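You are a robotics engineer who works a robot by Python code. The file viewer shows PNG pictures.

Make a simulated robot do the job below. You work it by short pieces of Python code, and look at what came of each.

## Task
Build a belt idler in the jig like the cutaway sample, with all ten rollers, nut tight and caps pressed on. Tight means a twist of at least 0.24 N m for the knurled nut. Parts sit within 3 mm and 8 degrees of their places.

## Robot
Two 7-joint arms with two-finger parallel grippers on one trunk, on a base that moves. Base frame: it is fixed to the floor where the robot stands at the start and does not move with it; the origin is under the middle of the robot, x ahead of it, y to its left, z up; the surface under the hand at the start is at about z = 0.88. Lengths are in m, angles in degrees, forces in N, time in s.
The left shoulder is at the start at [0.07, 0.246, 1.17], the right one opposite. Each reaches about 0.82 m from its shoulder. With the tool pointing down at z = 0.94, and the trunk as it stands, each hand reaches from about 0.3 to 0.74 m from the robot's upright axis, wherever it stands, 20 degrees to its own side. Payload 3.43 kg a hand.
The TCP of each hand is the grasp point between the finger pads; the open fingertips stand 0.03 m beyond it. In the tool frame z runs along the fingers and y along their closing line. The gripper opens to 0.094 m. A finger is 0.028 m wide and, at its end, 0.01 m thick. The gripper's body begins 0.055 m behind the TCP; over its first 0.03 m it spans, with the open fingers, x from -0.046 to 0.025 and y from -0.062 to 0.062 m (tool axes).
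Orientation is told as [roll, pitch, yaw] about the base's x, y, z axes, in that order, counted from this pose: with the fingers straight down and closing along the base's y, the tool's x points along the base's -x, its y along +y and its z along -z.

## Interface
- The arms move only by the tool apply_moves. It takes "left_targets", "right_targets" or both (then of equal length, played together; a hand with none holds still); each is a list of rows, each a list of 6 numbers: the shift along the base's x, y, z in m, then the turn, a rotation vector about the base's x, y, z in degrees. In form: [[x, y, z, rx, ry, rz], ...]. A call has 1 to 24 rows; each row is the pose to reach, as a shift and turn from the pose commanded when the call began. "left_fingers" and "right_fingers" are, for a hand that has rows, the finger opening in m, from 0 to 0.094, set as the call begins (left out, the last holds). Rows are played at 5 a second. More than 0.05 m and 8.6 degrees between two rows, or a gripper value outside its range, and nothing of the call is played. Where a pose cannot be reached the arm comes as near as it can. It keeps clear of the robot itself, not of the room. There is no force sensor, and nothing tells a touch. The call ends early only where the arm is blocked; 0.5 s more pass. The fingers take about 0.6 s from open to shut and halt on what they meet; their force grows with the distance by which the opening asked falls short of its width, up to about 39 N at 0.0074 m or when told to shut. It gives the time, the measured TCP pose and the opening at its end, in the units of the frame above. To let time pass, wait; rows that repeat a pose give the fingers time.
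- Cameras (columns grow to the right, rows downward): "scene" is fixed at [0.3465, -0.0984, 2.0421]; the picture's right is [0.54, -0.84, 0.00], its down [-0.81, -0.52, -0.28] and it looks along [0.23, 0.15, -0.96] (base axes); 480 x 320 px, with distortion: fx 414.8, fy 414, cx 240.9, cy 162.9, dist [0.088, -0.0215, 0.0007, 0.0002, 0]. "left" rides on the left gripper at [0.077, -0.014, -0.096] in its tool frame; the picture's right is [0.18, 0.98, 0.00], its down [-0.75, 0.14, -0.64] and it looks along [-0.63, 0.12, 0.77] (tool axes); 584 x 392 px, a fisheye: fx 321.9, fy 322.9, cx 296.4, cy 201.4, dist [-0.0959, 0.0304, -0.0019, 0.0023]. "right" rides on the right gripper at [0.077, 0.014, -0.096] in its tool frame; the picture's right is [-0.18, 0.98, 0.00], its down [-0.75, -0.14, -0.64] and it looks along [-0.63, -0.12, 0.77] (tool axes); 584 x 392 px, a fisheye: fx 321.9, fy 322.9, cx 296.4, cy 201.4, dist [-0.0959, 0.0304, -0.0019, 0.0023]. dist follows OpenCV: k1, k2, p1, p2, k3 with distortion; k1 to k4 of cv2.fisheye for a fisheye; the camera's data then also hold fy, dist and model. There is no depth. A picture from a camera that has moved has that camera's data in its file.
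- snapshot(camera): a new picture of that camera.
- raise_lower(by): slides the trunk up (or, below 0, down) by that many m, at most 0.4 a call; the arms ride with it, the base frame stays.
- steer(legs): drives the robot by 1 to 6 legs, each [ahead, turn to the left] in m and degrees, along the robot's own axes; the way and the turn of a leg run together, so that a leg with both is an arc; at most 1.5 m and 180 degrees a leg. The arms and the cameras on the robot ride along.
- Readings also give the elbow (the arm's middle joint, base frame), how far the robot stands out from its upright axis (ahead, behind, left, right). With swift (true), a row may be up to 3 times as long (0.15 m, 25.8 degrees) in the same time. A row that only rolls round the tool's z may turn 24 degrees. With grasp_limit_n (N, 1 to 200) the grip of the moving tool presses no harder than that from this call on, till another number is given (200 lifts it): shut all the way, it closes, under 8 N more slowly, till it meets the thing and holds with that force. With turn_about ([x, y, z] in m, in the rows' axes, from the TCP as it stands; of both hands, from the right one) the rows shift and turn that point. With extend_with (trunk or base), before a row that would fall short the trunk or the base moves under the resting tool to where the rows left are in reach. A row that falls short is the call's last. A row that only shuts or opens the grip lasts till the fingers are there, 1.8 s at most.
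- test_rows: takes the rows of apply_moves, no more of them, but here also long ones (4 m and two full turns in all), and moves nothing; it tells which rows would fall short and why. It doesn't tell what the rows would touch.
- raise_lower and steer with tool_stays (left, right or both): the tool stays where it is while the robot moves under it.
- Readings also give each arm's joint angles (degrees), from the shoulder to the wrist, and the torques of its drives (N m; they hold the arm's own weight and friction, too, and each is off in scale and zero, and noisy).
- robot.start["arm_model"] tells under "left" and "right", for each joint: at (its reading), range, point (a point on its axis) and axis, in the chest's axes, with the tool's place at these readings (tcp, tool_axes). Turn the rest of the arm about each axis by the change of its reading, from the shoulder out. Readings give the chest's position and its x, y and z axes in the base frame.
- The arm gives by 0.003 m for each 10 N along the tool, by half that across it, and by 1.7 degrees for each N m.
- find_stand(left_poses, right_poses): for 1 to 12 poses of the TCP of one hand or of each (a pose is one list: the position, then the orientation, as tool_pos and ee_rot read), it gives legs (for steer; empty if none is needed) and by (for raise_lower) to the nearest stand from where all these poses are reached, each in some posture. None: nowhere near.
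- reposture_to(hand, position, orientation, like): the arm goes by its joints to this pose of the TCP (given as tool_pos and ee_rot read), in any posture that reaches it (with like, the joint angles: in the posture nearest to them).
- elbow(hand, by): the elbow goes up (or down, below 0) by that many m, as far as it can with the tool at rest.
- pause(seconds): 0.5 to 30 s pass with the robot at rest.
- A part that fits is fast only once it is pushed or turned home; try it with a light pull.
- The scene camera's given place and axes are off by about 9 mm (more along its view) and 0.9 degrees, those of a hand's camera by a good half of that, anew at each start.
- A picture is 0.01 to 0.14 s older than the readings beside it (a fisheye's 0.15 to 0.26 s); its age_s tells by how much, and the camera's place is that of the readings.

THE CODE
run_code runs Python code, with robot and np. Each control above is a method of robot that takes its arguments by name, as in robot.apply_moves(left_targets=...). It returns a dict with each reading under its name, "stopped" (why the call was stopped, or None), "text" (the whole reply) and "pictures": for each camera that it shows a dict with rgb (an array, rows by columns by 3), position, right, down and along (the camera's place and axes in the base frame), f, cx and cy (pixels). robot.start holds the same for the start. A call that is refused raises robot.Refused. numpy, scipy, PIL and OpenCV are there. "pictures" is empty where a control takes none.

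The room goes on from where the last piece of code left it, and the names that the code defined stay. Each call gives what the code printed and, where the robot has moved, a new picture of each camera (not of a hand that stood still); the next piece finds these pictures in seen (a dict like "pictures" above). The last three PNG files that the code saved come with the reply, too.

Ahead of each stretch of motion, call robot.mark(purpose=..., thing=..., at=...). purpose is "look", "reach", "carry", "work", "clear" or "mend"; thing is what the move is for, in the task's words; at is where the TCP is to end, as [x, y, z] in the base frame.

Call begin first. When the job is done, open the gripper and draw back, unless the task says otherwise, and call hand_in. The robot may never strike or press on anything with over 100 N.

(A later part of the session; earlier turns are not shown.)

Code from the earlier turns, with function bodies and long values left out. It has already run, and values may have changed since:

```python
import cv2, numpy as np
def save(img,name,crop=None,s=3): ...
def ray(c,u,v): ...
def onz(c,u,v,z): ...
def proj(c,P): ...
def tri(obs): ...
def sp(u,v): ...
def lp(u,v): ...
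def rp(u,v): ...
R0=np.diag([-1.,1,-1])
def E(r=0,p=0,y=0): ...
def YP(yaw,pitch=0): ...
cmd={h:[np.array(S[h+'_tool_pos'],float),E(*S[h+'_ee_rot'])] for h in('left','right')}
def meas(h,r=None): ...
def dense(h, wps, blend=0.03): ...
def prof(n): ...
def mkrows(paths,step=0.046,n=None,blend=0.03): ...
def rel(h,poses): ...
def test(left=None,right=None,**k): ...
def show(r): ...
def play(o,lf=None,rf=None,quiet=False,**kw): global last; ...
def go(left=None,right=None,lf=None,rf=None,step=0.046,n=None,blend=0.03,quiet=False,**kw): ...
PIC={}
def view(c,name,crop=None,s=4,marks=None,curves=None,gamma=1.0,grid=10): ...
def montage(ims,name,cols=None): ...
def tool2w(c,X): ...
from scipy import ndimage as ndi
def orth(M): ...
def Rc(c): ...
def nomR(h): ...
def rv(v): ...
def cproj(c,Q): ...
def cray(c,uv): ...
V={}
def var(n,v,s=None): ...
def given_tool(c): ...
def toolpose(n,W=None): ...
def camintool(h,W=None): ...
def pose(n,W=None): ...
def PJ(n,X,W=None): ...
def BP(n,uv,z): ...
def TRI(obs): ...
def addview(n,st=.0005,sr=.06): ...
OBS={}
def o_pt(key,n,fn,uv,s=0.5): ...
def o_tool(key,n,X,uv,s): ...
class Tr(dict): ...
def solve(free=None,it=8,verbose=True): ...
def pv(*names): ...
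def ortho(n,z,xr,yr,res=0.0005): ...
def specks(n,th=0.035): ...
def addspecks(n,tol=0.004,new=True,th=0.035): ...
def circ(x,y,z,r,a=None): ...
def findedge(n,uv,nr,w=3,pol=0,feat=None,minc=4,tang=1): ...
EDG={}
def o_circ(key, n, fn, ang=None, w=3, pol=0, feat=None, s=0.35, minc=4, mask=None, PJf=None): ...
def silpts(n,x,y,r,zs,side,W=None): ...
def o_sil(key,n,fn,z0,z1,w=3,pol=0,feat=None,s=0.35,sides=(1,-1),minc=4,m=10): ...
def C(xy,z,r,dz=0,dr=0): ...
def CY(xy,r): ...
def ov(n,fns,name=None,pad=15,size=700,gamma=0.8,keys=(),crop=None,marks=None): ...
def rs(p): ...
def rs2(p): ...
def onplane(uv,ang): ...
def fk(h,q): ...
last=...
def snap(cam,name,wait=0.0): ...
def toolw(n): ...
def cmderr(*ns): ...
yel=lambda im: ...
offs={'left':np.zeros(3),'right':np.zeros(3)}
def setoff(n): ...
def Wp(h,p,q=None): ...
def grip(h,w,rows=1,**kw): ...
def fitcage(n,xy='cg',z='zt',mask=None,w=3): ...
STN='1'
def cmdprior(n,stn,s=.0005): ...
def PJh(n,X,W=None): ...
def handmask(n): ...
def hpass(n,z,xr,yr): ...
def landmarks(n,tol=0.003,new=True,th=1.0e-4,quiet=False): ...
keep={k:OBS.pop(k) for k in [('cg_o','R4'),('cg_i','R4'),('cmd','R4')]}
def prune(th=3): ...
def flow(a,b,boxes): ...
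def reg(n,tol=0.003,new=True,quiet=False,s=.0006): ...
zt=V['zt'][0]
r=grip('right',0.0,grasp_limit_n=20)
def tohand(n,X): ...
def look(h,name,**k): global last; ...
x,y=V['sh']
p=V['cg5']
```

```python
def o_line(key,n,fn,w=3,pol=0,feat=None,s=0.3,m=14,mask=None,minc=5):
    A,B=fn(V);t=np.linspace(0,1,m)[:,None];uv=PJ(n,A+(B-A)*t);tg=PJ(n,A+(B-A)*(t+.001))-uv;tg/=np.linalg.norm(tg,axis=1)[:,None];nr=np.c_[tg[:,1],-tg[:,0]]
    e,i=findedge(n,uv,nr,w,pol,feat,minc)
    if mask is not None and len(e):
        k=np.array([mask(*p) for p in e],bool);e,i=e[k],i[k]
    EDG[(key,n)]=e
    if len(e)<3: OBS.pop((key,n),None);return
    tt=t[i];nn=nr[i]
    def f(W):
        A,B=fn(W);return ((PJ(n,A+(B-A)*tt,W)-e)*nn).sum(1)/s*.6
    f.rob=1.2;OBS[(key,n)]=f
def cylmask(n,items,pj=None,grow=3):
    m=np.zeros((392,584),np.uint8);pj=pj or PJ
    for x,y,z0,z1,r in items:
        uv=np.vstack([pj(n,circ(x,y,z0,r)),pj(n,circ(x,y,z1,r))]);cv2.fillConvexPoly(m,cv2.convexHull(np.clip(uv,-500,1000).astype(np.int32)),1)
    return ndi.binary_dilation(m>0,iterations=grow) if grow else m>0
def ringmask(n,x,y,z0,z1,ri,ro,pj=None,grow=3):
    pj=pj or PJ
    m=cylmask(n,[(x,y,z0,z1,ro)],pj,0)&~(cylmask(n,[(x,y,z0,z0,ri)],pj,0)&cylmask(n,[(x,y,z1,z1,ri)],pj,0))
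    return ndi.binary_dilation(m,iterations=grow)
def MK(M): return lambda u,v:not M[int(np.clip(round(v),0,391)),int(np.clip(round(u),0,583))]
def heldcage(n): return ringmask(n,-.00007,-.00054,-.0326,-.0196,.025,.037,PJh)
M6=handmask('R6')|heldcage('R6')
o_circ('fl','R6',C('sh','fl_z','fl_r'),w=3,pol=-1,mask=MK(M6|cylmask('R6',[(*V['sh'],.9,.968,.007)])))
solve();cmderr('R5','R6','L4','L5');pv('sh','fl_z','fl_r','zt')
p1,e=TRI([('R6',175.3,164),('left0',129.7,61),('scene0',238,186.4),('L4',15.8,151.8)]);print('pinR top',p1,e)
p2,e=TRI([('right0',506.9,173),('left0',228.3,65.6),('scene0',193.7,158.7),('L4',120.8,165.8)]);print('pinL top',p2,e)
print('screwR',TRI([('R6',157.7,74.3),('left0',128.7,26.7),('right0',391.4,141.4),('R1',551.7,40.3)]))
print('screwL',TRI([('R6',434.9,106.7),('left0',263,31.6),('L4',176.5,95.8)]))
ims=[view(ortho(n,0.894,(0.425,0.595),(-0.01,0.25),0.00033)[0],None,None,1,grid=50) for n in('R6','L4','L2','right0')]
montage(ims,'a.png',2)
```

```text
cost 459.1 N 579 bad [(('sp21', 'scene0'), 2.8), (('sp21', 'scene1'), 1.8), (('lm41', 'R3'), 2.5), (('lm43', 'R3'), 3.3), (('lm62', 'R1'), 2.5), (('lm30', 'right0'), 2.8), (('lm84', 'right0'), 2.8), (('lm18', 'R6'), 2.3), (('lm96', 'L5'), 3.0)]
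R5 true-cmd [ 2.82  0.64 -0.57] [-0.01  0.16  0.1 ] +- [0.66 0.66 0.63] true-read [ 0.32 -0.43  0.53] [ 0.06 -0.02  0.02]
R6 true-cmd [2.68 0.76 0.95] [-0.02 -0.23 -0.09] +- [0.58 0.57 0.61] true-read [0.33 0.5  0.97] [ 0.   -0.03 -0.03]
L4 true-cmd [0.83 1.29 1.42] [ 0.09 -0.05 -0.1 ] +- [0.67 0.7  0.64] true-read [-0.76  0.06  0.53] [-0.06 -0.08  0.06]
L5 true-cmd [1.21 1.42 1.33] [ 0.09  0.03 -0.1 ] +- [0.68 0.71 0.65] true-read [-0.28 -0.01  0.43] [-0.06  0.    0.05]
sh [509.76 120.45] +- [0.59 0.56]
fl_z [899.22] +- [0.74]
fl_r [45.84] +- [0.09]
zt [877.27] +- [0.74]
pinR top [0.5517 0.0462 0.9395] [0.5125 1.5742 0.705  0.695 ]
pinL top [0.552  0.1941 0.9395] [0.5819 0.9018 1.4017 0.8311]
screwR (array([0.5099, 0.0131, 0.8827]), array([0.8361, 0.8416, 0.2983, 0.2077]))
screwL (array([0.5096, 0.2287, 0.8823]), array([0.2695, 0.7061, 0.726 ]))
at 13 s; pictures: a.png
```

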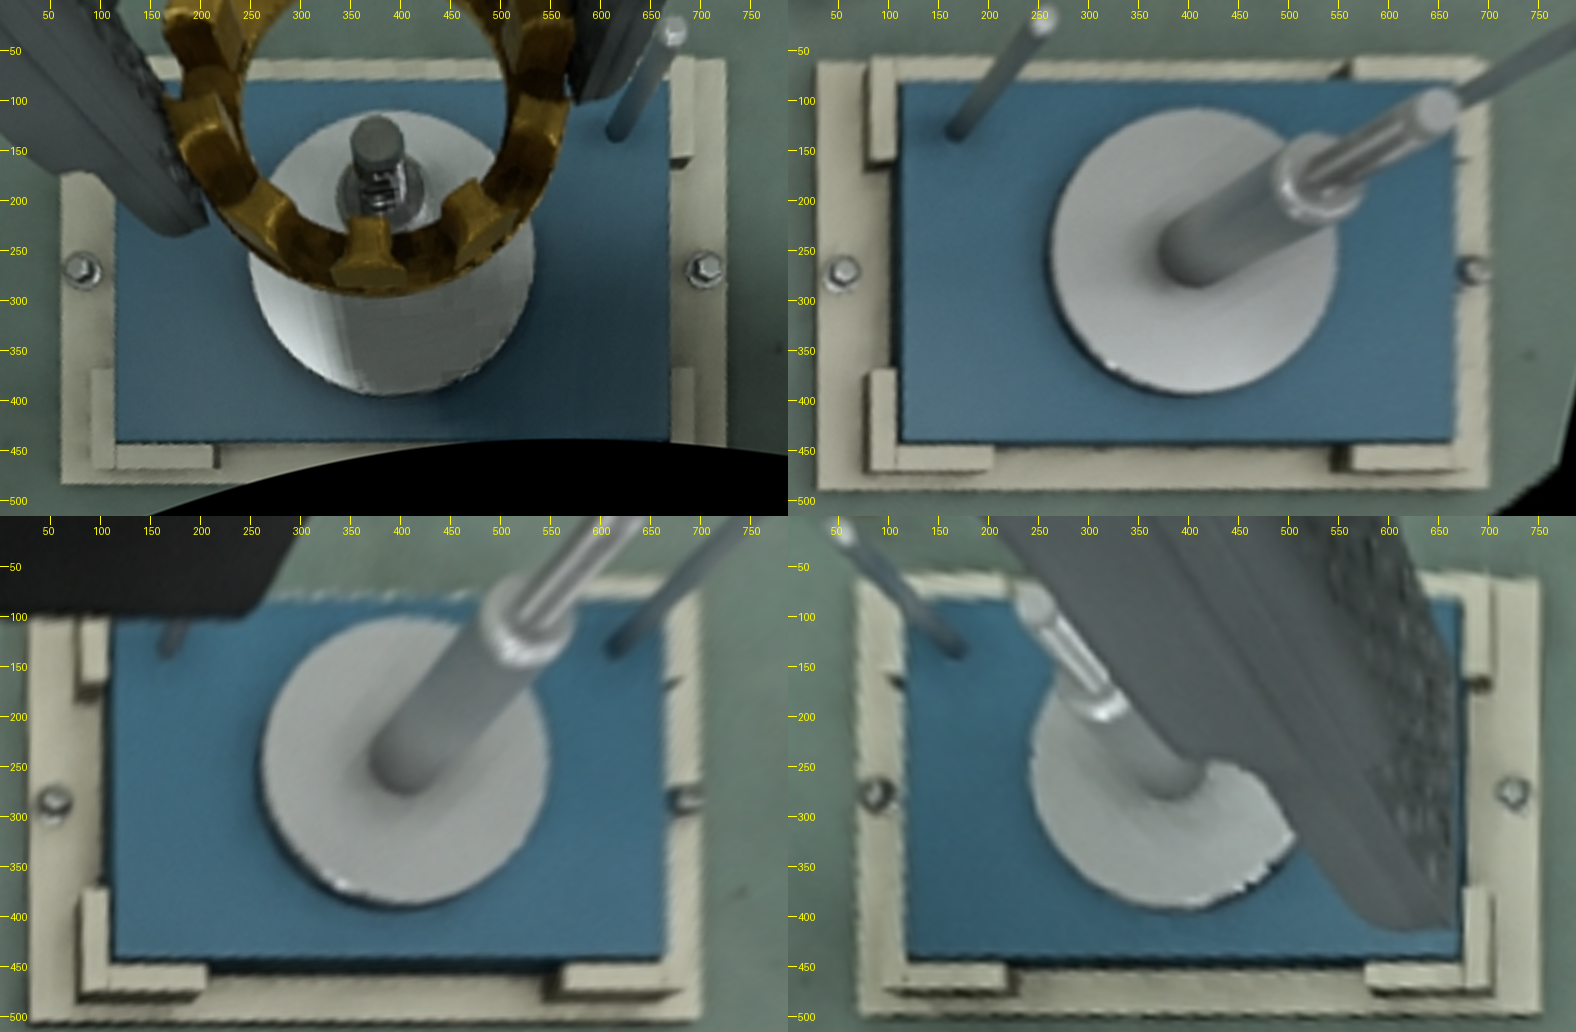

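```python
var('pl',[.449,.5686,.0296,.212]);var('pl_z',.8935);var('jyaw',0.,.02)
a=BP('R6',np.array([[150,100],[440,115],[300,165.3],[430,12]]),.8815);print(a)
var('jb',[.4335,.5795,a[0,1],a[1,1]]);V['jb'][1]=a[2,0];V['jb'][0]=a[3,0];var('jb_z',.8815)
var('pinR',[.5517,.0462]);var('pinL',[.552,.1941]);var('pin_z',.9395);var('pin_r',.0035)
V['sh_z'][0]=.9665;var('sh_r',.012);var('th_r',.006);var('shs_z',.941)
def jl(nm,z,i,a,b):
    def fn(W):
        t=W['jyaw'][0]
        if i<2: return np.array([W[nm][i]-t*(a-.12),a,W[z][0]]),np.array([W[nm][i]-t*(b-.12),b,W[z][0]])
        return np.array([a,W[nm][i]+t*(a-.51),W[z][0]]),np.array([b,W[nm][i]+t*(b-.51),W[z][0]])
    return fn
ONJIG=[]   # extra occluders (x,y,z0,z1,r)
def fitjig(n,M=None,w=3,shaft=True,flange=True,pins=True,thread=True):
    M=handmask(n) if M is None else M|handmask(n)
    sx,sy=V['sh'];o=pose(n)[0]
    Mx=cylmask(n,ONJIG) if ONJIG else np.zeros_like(M)
    Ms=cylmask(n,[(sx,sy,.9,.942,.012),(sx,sy,.94,.968,.006)]);Mp=cylmask(n,[(*V[k],.894,.94,.0035) for k in('pinL','pinR')])
    A=MK(M|Ms|Mp|Mx)
    if flange: o_circ('fl',n,C('sh','fl_z','fl_r'),w=w,pol=-1,mask=A)
    bl=lambda im:(im[...,2]-im[...,0])*1.0
    for i,(a,b) in enumerate([(.075,.165),(.075,.165),(.48,.535),(.48,.535)]):
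        facing=(o[i//2]-V['pl'][i])*(1 if i%2 else -1)
        if facing<0.004: o_line('pl%d'%i,n,jl('pl','pl_z',i,a,b),w=w,mask=A)
        else: OBS.pop(('pl%d'%i,n),None)
    for i,(a,b) in enumerate([(.015,.225),(.06,.18),(.44,.575),(.44,.575)]):
        facing=(o[i//2]-V['jb'][i])*(1 if i%2 else -1)
        hid=(i==1 and (V['jb'][1]-o[0])/(o[2]-.88)>.7) or (i==2 and (o[1]-V['jb'][2])/(o[2]-.88)>.8) or (i==3 and (V['jb'][3]-o[1])/(o[2]-.88)>.8)
        if not hid: o_line('jb%d'%i,n,jl('jb','jb_z',i,a,b),w=w,mask=A,feat=lambda im:im[...,0],s=.3 if facing<0 else .6)
    def filt(keys,MM):
        for k in keys:
            if (k,n) in OBS and len(EDG[(k,n)]) and np.mean([not MK(MM)(*p) for p in EDG[(k,n)]])>0.15: del OBS[(k,n)];EDG[(k,n)]=[]
    if pins:
        for k in('pinL','pinR'):
            o_sil(k,n,CY(k,'pin_r'),.898,.935,w=min(w,2),s=.5);filt([k+'+1',k+'-1'],M|Ms|Mx)
            a0=np.degrees(np.arctan2(*(V[k]-o[:2])[::-1]))
            o_circ(k+'t',n,C(k,'pin_z','pin_r',dr=-.0003),a0+np.arange(-70,71,20),w=min(w,2),mask=MK(M|Ms),s=.6)
    if shaft: o_sil('shaft',n,CY('sh','sh_r'),.905,.936,w=min(w,2),s=.5);filt(['shaft+1','shaft-1'],M)
    if thread:
        o_sil('thr',n,CY('sh','th_r'),.952,.964,w=min(w,2),s=.5,m=6);filt(['thr+1','thr-1'],M)
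        a0=np.degrees(np.arctan2(*(V['sh']-o[:2])[::-1]))
        o_circ('sht',n,C('sh','sh_z','th_r',dr=-.0005),a0+np.arange(-60,61,15),w=w,mask=MK(M),s=.5)
for rep in range(2):
    for n in('R6','L4','L2','right0','left0','R2'): fitjig(n,heldcage(n) if n=='R6' else None,w=3 if rep==0 else 2)
    solve()
pv('he_left','he_right','zt','sh','fl_z','fl_r','pl','pl_z','jb','jb_z','jyaw','pinL','pinR','pin_z','pin_r','sh_z','sh_r','th_r');cmderr('R5','R6','L4')
def alledges(n): return [p for k,e in EDG.items() if k[1]==n and k in OBS for p in e]
view(PIC['R6'],'a.png',(130,0,480,200),4.5,marks=alledges('R6'),curves=[PJ('R6',circ(*C('sh','fl_z','fl_r')(V))),PJ('R6',circ(*C('sh','sh_z','th_r')(V)))])
view(PIC['L4'],'b.png',(0,0,220,190),5,marks=alledges('L4'),curves=[PJ('L4',circ(*C('sh','fl_z','fl_r')(V))),PJ('L4',circ(*C('sh','sh_z','th_r')(V)))])
```

```text
[[0.532  0.0037 0.8815]
 [0.5156 0.2363 0.8815]
 [0.5821 0.1307 0.8815]
 [0.4352 0.2048 0.8815]]
cost 587.4 N 599 bad [(('sp21', 'scene0'), 2.8), (('sp21', 'scene1'), 1.9), (('lm41', 'R3'), 2.5), (('lm43', 'R3'), 3.3), (('lm62', 'R1'), 2.5), (('lm30', 'right0'), 2.8), (('lm84', 'right0'), 2.8), (('lm18', 'R6'), 2.2), (('lm96', 'L5'), 2.9), (('pl2', 'L4'), 1.8), (('pinLt', 'L4'), 3.3), (('sht', 'L4'), 2.3), (('pl2', 'L2'), 1.9), (('jb3', 'right0'), 1.8)]
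cost 578.7 N 599 bad [(('sp21', 'scene0'), 2.8), (('sp21', 'scene1'), 1.9), (('lm41', 'R3'), 2.5), (('lm43', 'R3'), 3.3), (('lm62', 'R1'), 2.5), (('lm30', 'right0'), 2.9), (('lm84', 'right0'), 2.8), (('lm18', 'R6'), 2.2), (('lm96', 'L5'), 2.9), (('pinLt', 'L4'), 2.7), (('sht', 'L4'), 2.2), (('thr-1', 'L2'), 1.9), (('thr+1', 'L2'), 2.2)]
he_left [-3.46 -5.48 -2.52] [-0.55  0.17 -0.19] +- [0.27 0.24 0.39] [0.07 0.07 0.07]
he_right [-6.   -1.11  6.32] [ 0.37 -0.39 -0.17] +- [0.24 0.2  0.34] [0.06 0.06 0.07]
zt [877.3] +- [0.74]
sh [509.72 120.57] +- [0.58 0.56]
fl_z [899.36] +- [0.72]
fl_r [45.81] +- [0.09]
pl [449.   569.61  28.63 212.93] +- [100.     0.65   0.59   0.64]
pl_z [893.08] +- [0.81]
jb [435.66 583.46   4.7  236.77] +- [0.6  0.64 0.58 0.62]
jb_z [882.08] +- [0.76]
jyaw [1.66] +- [1.83]
pinL [551.3 194.7] +- [0.67 0.61]
pinR [551.64  47.35] +- [0.61 0.58]
pin_z [936.96] +- [0.73]
pin_r [3.87] +- [0.09]
sh_z [968.16] +- [0.69]
sh_r [12.26] +- [0.15]
th_r [5.6] +- [0.1]
R5 true-cmd [ 2.83  0.66 -0.57] [-0.01  0.17  0.1 ] +- [0.66 0.65 0.63] true-read [ 0.33 -0.41  0.54] [ 0.06 -0.02  0.02]
R6 true-cmd [2.83 0.72 1.03] [-0.01 -0.2  -0.09] +- [0.57 0.56 0.6 ] true-read [0.48 0.46 1.05] [ 0.01 -0.   -0.03]
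L4 true-cmd [0.76 1.35 1.31] [ 0.08 -0.07 -0.1 ] +- [0.66 0.69 0.63] true-read [-0.83  0.11  0.42] [-0.06 -0.1   0.06]
at 13 s; pictures: a.png, b.png
```

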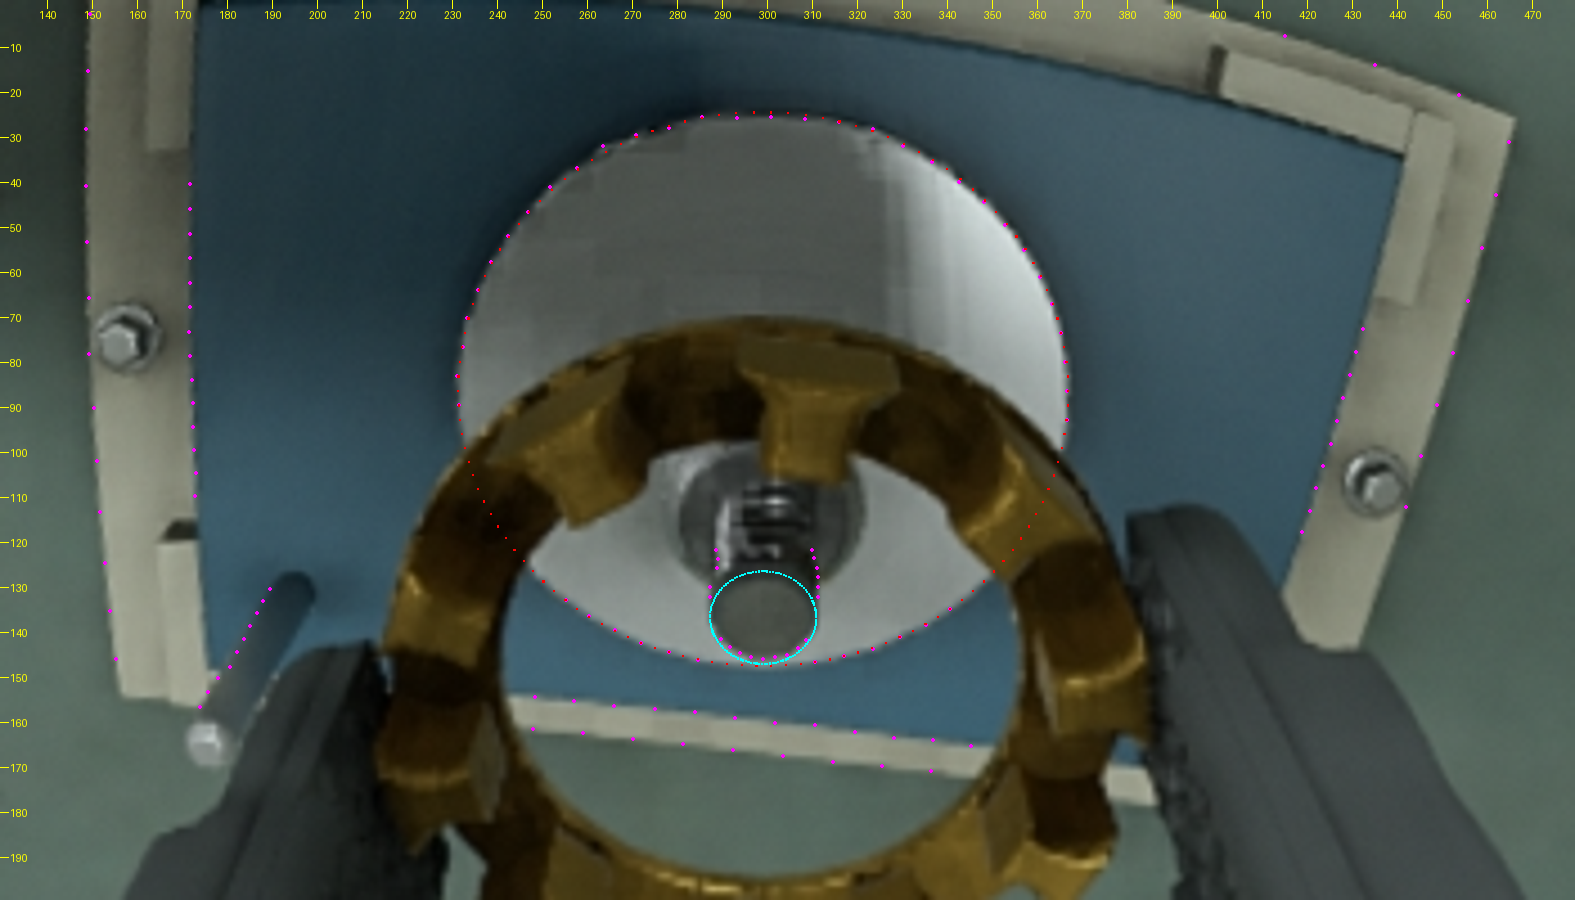

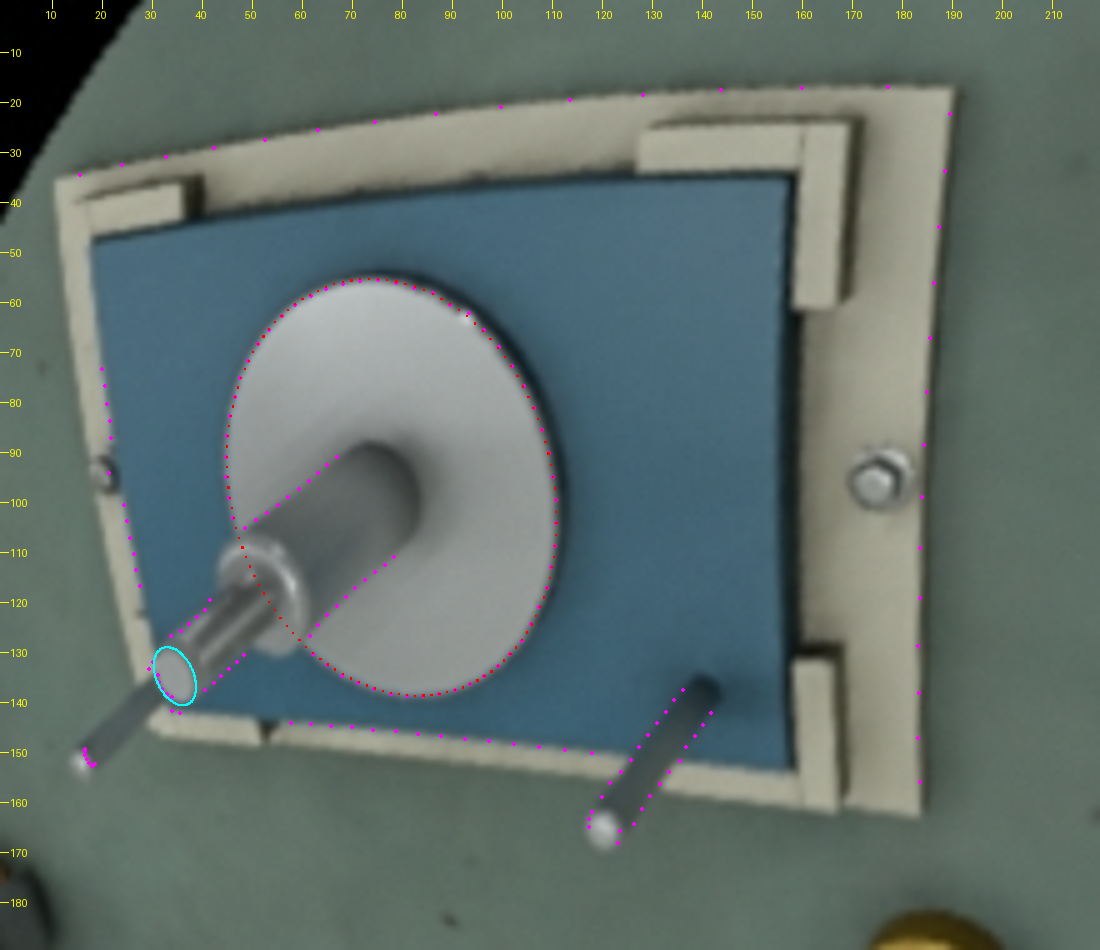

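```python
for k in [k for k in OBS if k[0] in('pinLt','pinRt')]: del OBS[k]
V['pin_z'][0]=.939
def fitjig2(n,M=None,w=3,**k):
    fitjig(n,M,w,**k)
    for q in('pinL','pinR'): OBS.pop((q+'t',n),None)
solve(verbose=False);setoff('R6')
hc=tohand('R5',np.r_[V['cg5'],V['zt']])[0];print(hc)
def tcp_for(target,held,q): return np.array(target)-q.apply(held)
q=YP(18);T_=tcp_for(np.r_[V['sh'],V['fl_z']+.004],hc,q)
go(right=[Wp('right',T_,q)],step=0.025)
look('right','R7');snap('left','L6');reg('L6')
for w in(3,2):
    fitjig2('R7',heldcage('R7'),w=w,shaft=False);solve(verbose=w==2)
cmderr('R6','R7')
def heldworld(n,h): p,R=toolpose(n);return p+R@(R0@np.array(h))
cw=heldworld('R7',hc);print('cage - axle',(cw-np.r_[V['sh'],V['fl_z']])*1000)
view(PIC['R7'],'a.png',(130,0,480,250),4.5,marks=alledges('R7'),curves=[PJ('R7',circ(*C('sh','fl_z','fl_r')(V))),PJ('R7',circ(*cw,V['cg_ro'][0])),PJ('R7',circ(*cw,V['cg_ri'][0]))])
view(PIC['L6'],'b.png',(0,0,220,190),5,curves=[PJ('L6',circ(*C('sh','fl_z','fl_r')(V))),PJ('L6',circ(*cw,V['cg_ro'][0]))])
```

```text
right offset [2.81 0.73 1.01]
[-0.0002 -0.0005 -0.0324]
left [0.4732 0.3347 1.0401] [0.1, -0.1, -0.2] gap 0.022 err [ 4.2 -0.3  0.1] J [170.7, 91.0, 21.2, 132.3, -39.7, -123.7, 85.5]
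right [0.5087 0.1201 0.9341] [-0.1, -0.2, 17.8] gap 0.0723 err [ 1.7754 -0.3108 -0.6314] J [108.2, -6.1, 66.4, 87.4, 88.4, 78.7, -134.8]
t 14.8 stopped None chest [0.1107, 0.0004, 1.1708]
R7 landmarks matched 14 new 10
L6 landmarks matched 21 new 0
cost 595.7 N 630 bad [(('sp21', 'scene0'), 2.9), (('sp21', 'scene1'), 1.9), (('lm41', 'R3'), 2.5), (('lm43', 'R3'), 3.2), (('lm62', 'R1'), 2.5), (('lm96', 'L3'), 3.4), (('lm30', 'right0'), 2.9), (('lm84', 'right0'), 2.8), (('lm18', 'R6'), 2.2), (('sht', 'L4'), 2.2), (('thr-1', 'L2'), 1.9), (('thr+1', 'L2'), 2.3), (('lm137', 'R7'), 1.9), (('lm140', 'R7'), 2.5), (('lm146', 'R7'), 13.4), (('lm128', 'L6'), 2.6)]
R6 true-cmd [2.89 0.75 1.1 ] [ 0.   -0.22 -0.08] +- [0.54 0.53 0.56] true-read [0.54 0.49 1.12] [ 0.02 -0.02 -0.02]
R7 true-cmd [1.95 0.33 0.35] [-0.11 -0.21 -0.12] +- [0.54 0.52 0.58] true-read [-1.22 -0.54 -1.21] [0.   0.09 0.04]
cage - axle [-0.8176 -0.4955  3.2318]
at 15 s; pictures: scene, right, a.png, b.png
```

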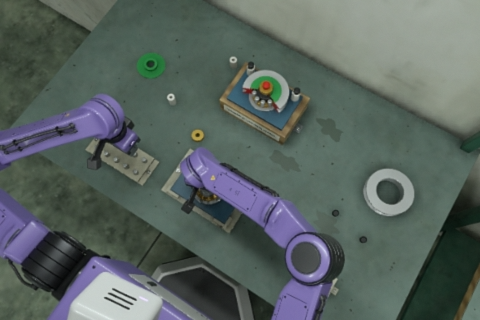

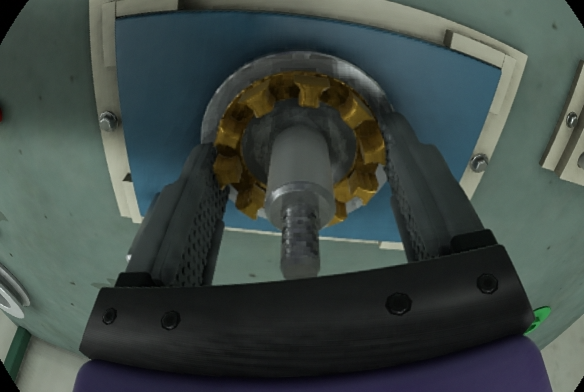

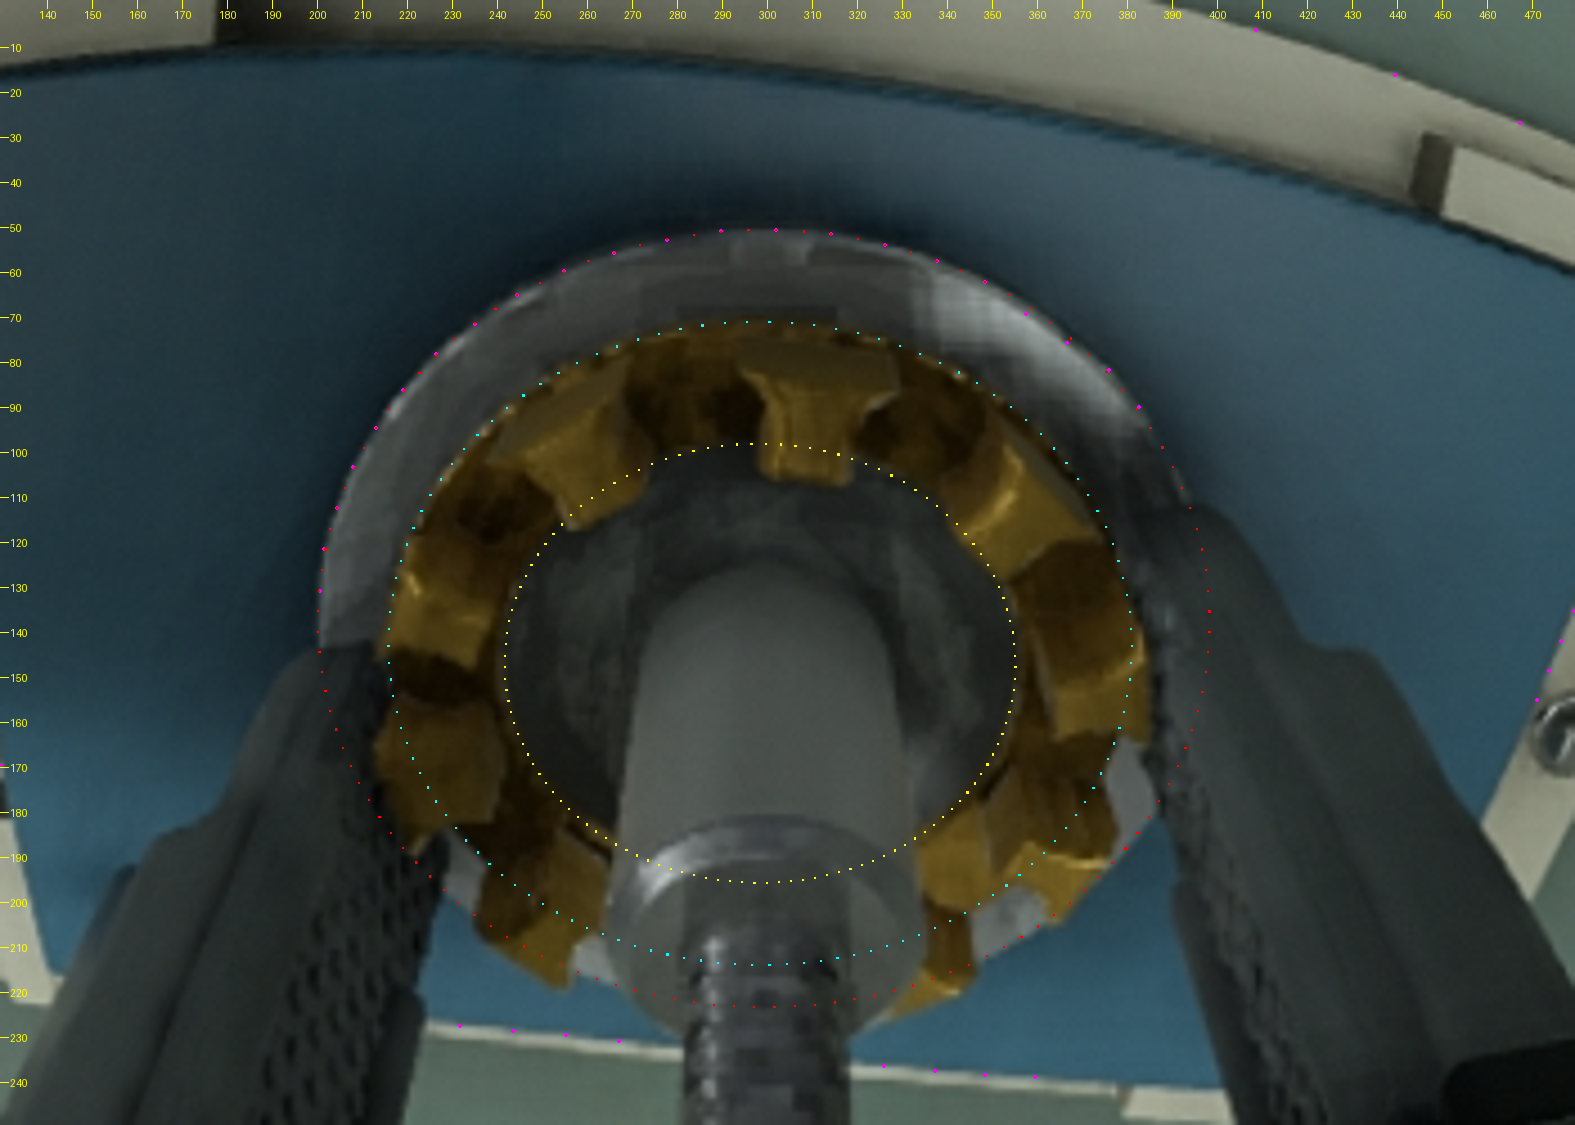

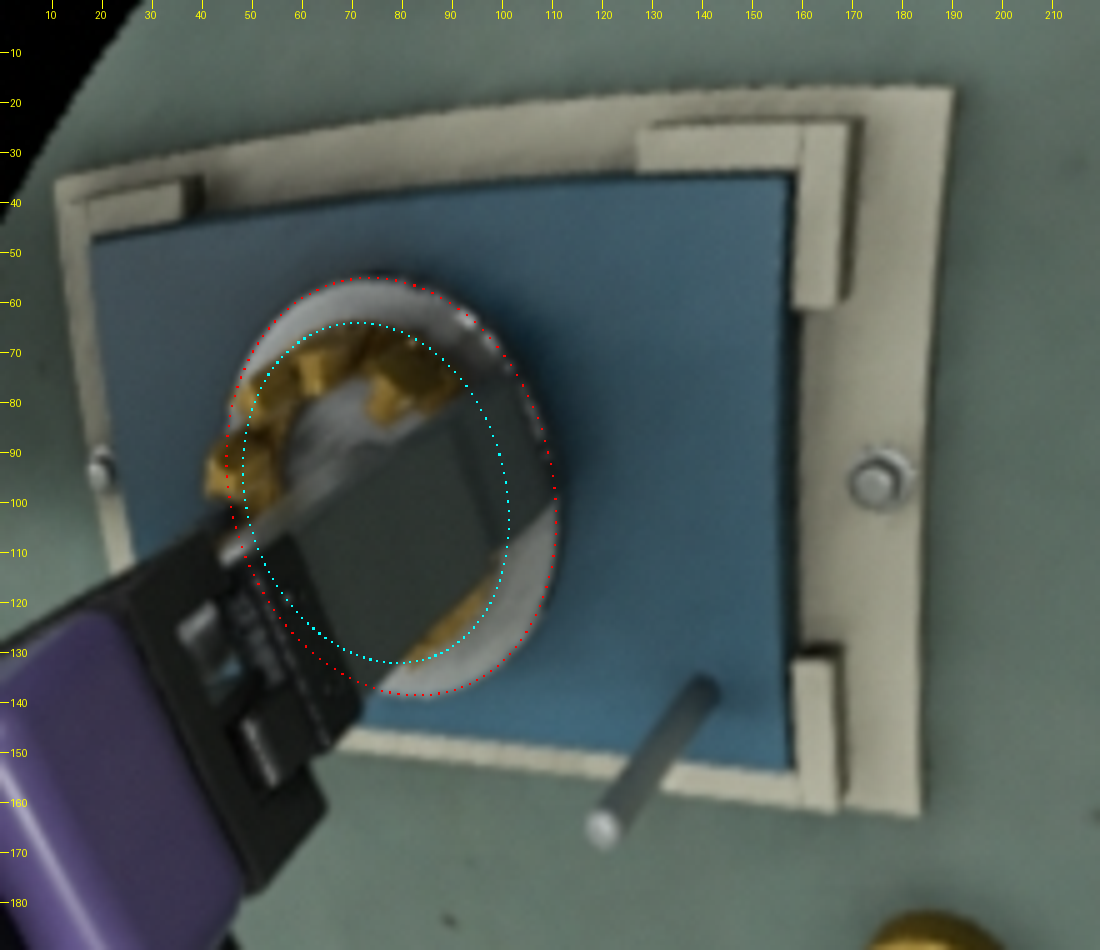

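```python
prune()
def nudge(h,d,n=1,q=None,**k): return go(**{h:[(cmd[h][0]+np.array(d,float),q)]},n=n,**k)
nudge('right',(.0008,.0005,-.0034),n=2,quiet=True)
grip('right',0.084,grasp_limit_n=200)
snap('right','R8');reg('R8',new=False);snap('left','L7');reg('L7',new=False)
var('cgj',V['sh'])
for w in(3,2):
    fitjig2('R8',heldcage('R8'),w=w,shaft=False,thread=False)
    Ms=cylmask('R8',[(*V['sh'],.9,.942,.0125),(*V['sh'],.94,.968,.006)])
    fitcage('R8','cgj','fl_z',mask=MK(Ms|handmask('R8')),w=w);solve(verbose=False)
cmderr('R7','R8');print('cage-axle',(V['cgj']-V['sh'])*1000)
ov('R8',[C('cgj','fl_z','cg_ro'),C('cgj','fl_z','cg_ri'),C('sh','fl_z','fl_r')],'a.png',size=1100,keys=['cgj'])
```

```text
STOPPED clock: 16.5
left_tool_pos: [0.4731, 0.3347, 1.0401]
left_ee_rot: [0.1, -0.1, -0.2]
left_finger_gap: 0.022
left_joint angles: [170.7, 91.0, 21.2, 132.3, -39.7, -123.7, 85.5]
left_joint torques: [8.86, -9.34, 6.49, -0.6, 0.29, 0.16, 0.25]
left_elbow: [0.208, 0.536, 1.172]
right_tool_pos: [0.5087, 0.1201, 0.9327]
right_ee_rot: [0.0, -0.1, 17.8]
right_finger_gap: 0.0802
right_joint angles: [107.8, -6.1, 66.3, 87.1, 88.4, 78.6, -135.0]
right_joint torques: [13.65, 4.08, 7.65, -2.78, 0.18, 0.03, -0.08]
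right_elbow: [0.4558, -0.1885, 1.2466]
right joints allow a turn about the tool's z of: [310.0, -30.0]
trunk travel left (down, up): [-0.751, 0.089]
robot x, y, heading: [0.1105, 0.0003, 0.1]
stands out: [0.457, 0.272, 0.604, 0.309]
chest position: [0.1106, 0.0004, 1.1707]
chest axes: [[1.0, -0.0001, -0.0002], [0.0001, 1.0, -0.0003], [0.0002, 0.0003, 1.0]]
stopped in row 1 (right hand): the arm was blocked; the commanded pose is now the measured one
left [0.4731 0.3347 1.0401] [0.1, -0.1, -0.2] gap 0.022 err [ 4.1 -0.3  0.1] J [170.7, 91.0, 21.2, 132.3, -39.7, -123.7, 85.5]
right [0.5087 0.1201 0.9327] [0.0, -0.1, 17.8] gap 0.0802 err [ 0.9754 -0.8108  1.3686] J [107.8, -6.1, 66.3, 87.1, 88.4, 78.6, -135.0]
t 16.5 stopped stopped in row 1 (right hand): the arm was blocked; the commanded pose is now the measured one chest [0.1106, 0.0004, 1.1707]
R8 landmarks matched 12 new 0
L7 landmarks matched 20 new 0
R7 true-cmd [2.08 0.31 0.29] [-0.07 -0.21 -0.1 ] +- [0.51 0.49 0.55] true-read [-1.09 -0.56 -1.27] [0.04 0.09 0.06]
R8 true-cmd [1.64 0.21 1.72] [-0.01 -0.07 -0.03] +- [0.51 0.49 0.55] true-read [-1.5  -0.28 -0.23] [-0.1   0.06 -0.01]
cage-axle [-0.3823  0.0391]
at 16 s; pictures: scene, right, a.png
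```

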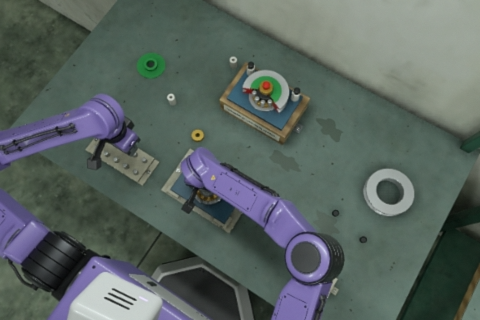

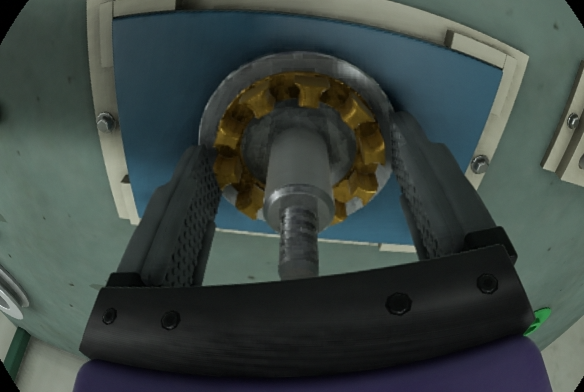

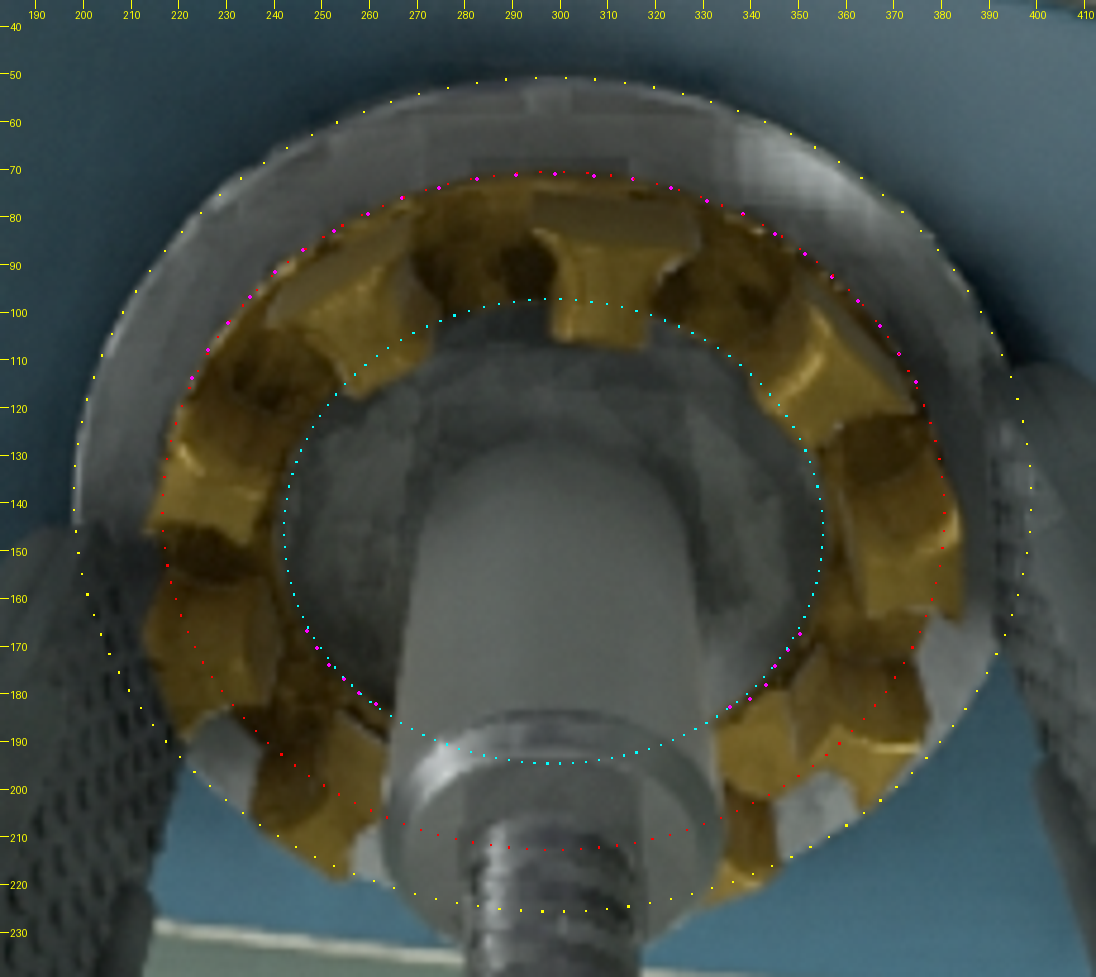

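```python
flow('R7','R8',[(280,72,340,112),(230,85,290,130),(335,95,380,150),(235,180,262,215),(335,175,375,215)])
var('fa_z',V['fl_z'][0]+.001)
fitcage('R8','cgj','fa_z',mask=MK(Ms|handmask('R8')),w=2)
solve(verbose=False);pv('fl_z','fa_z','cg_ro','cg_ri');print('cage-axle',(V['cgj']-V['sh'])*1000);cmderr('R7','R8')
print('held z at pick',tohand('R5',np.r_[V['cg5'],V['zt']])*1000,'now',tohand('R8',np.r_[V['cgj'],V['fa_z']])*1000)
ov('R8',[C('sh','fl_z','sh_r'),C('sh','fl_z','sh_r',dz=.001),C('sh','shs_z','sh_r'),C('sh','shs_z','sh_r',dz=.002,dr=-.002),C('sh','sh_z','th_r')],'a.png',size=1100,gamma=.6)
view(PIC['L7'],'b.png',(20,40,140,160),8)
```

```text
(280, 72) [0.12 0.5 ] 0.952
(230, 85) [0.09 0.37] 0.941
(335, 95) [-0.03  0.55] 0.961
(235, 180) [-0.08  0.24] 0.965
(335, 175) [0.23 0.39] 0.948
fl_z [899.44] +- [0.65]
fa_z [900.07] +- [0.72]
cg_ro [37.03] +- [0.12]
cg_ri [25.2] +- [0.1]
cage-axle [-0.5568 -0.0007]
R7 true-cmd [2.06 0.3  0.34] [-0.07 -0.22 -0.1 ] +- [0.51 0.49 0.55] true-read [-1.11 -0.57 -1.23] [0.04 0.09 0.06]
R8 true-cmd [1.61 0.2  1.79] [-0.01 -0.07 -0.03] +- [0.51 0.5  0.55] true-read [-1.54 -0.29 -0.17] [-0.1   0.05 -0.01]
held z at pick [[ -0.1977  -0.4937 -32.4143]] now [[ -0.1508  -0.4396 -33.053 ]]
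at 16 s; pictures: a.png, b.png
```

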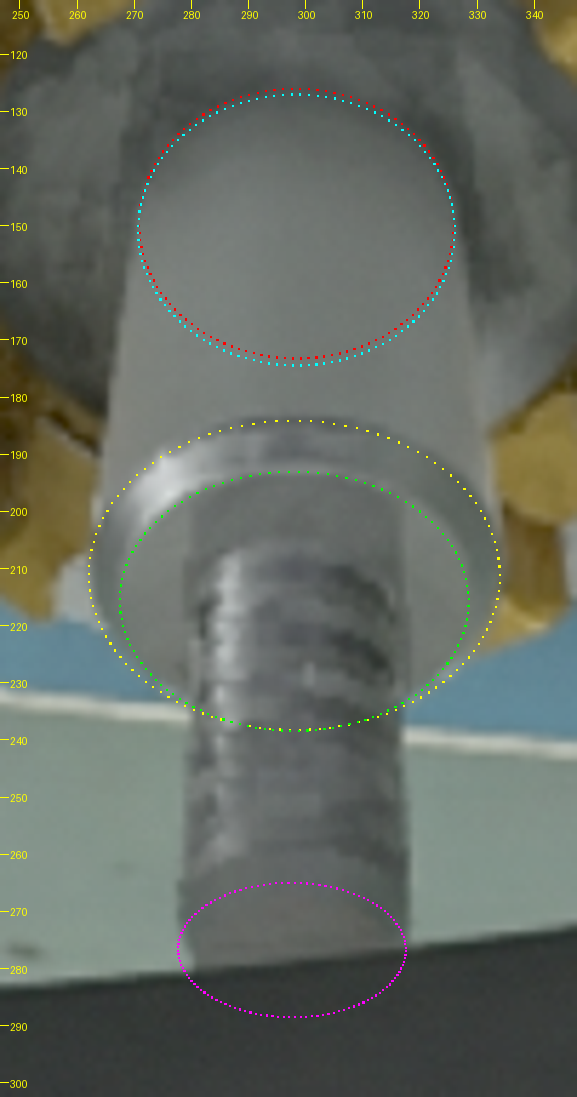

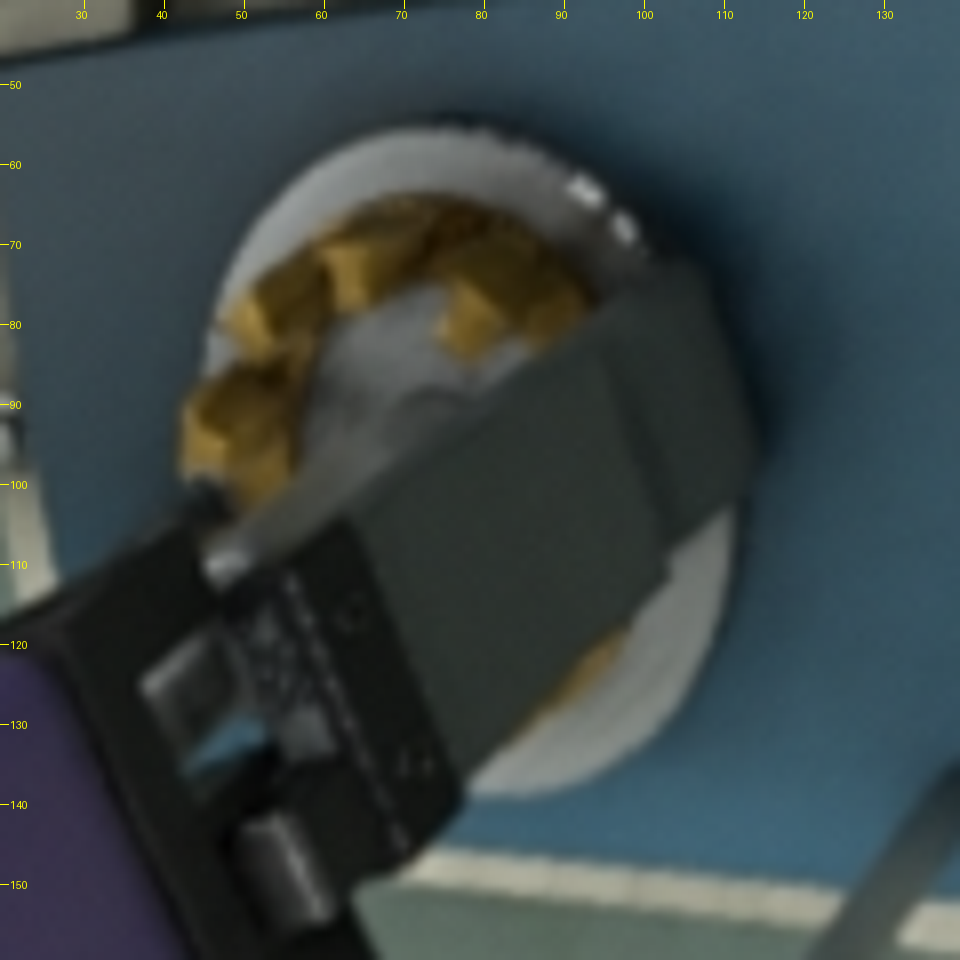

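```python
STNH={'left':'1','right':'1'}
def reg(n,tol=0.003,new=False,quiet=True,s=.0006):
    c=PIC[n];h=c['cam'];p,R=given_tool(c)
    var('v_'+n,np.r_[c['cmd'][0]+offs[h]-p,0,0,0],1);cmdprior(n,STNH[h],s)
    landmarks(n,tol,new,quiet=quiet)
def rebase(h,n):
    # after a blocked call the commanded pose is the measured one
    p,q=toolw(n);cmd[h]=[p-offs[h],meas(h)[1]];STNH[h]=STNH[h]+'b'
OBS.pop(('cmd','R8'));setoff('R7');rebase('right','R8')
flow('L6','L7',[(150,10,200,170),(240,5,350,110),(400,40,490,140)])
qp=YP(-35);pg=np.r_[V['pul']+np.array([-.0015,0]),0]+qp.apply([0,-.0505,0])
p0=toolw('R8')[0]
kw=dict(right=[Wp('right',(p0[0],p0[1],1.02),YP(18)),Wp('right',(0.6,-0.06,1.03),YP(-2)),Wp('right',(pg[0],pg[1],0.985),qp)])
r=test(**kw)
if 'every row' in r['text']:
    robot.mark(purpose='reach',thing='pulley',at=[pg[0],pg[1],0.924])
    go(blend=0.035,rf=0.084,**kw)
    look('right','R9',new=True,quiet=False);snap('left','L8');reg('L8')
    solve(verbose=False);cmderr('R9')
    ov('R9',[C('pul','pul_z','pul_r'),C('pul','pul_z','pul_b'),C('pul','zt','pul_r')],'a.png',size=1200)
    view(PIC['L8'],'b.png',(20,40,140,160),8)
```

```text
right offset [2.06 0.3  0.34]
(150, 10) [0.01 0.15] 0.998
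(240, 5) [-0.01  0.2 ] 0.993
(400, 40) [-0.    0.13] 0.996
15 rows: every row is in reach
left [0.4731 0.3344 1.0402] [0.1, -0.1, -0.2] gap 0.022 err [ 4.1 -0.6  0.2] J [170.7, 91.0, 21.2, 132.3, -39.7, -123.7, 85.5]
right [ 0.7439 -0.3577  0.9838] [-0.1, 0.3, -34.9] gap 0.0844 err [ 2.3875 -3.3047 -0.865 ] J [109.7, 36.9, 51.2, 57.9, 90.6, 92.3, -160.3]
t 20.1 stopped None chest [0.1106, 0.0001, 1.1708]
R9 landmarks matched 2 new 6
R9 true-cmd [ 2.28  0.11 -0.34] [-0.01  0.16  0.07] +- [1.03 1.05 1.33] true-read [ 0.11  0.49 -0.09] [ 0.01 -0.06 -0.03]
at 21 s; pictures: scene, right, a.png, b.png
```

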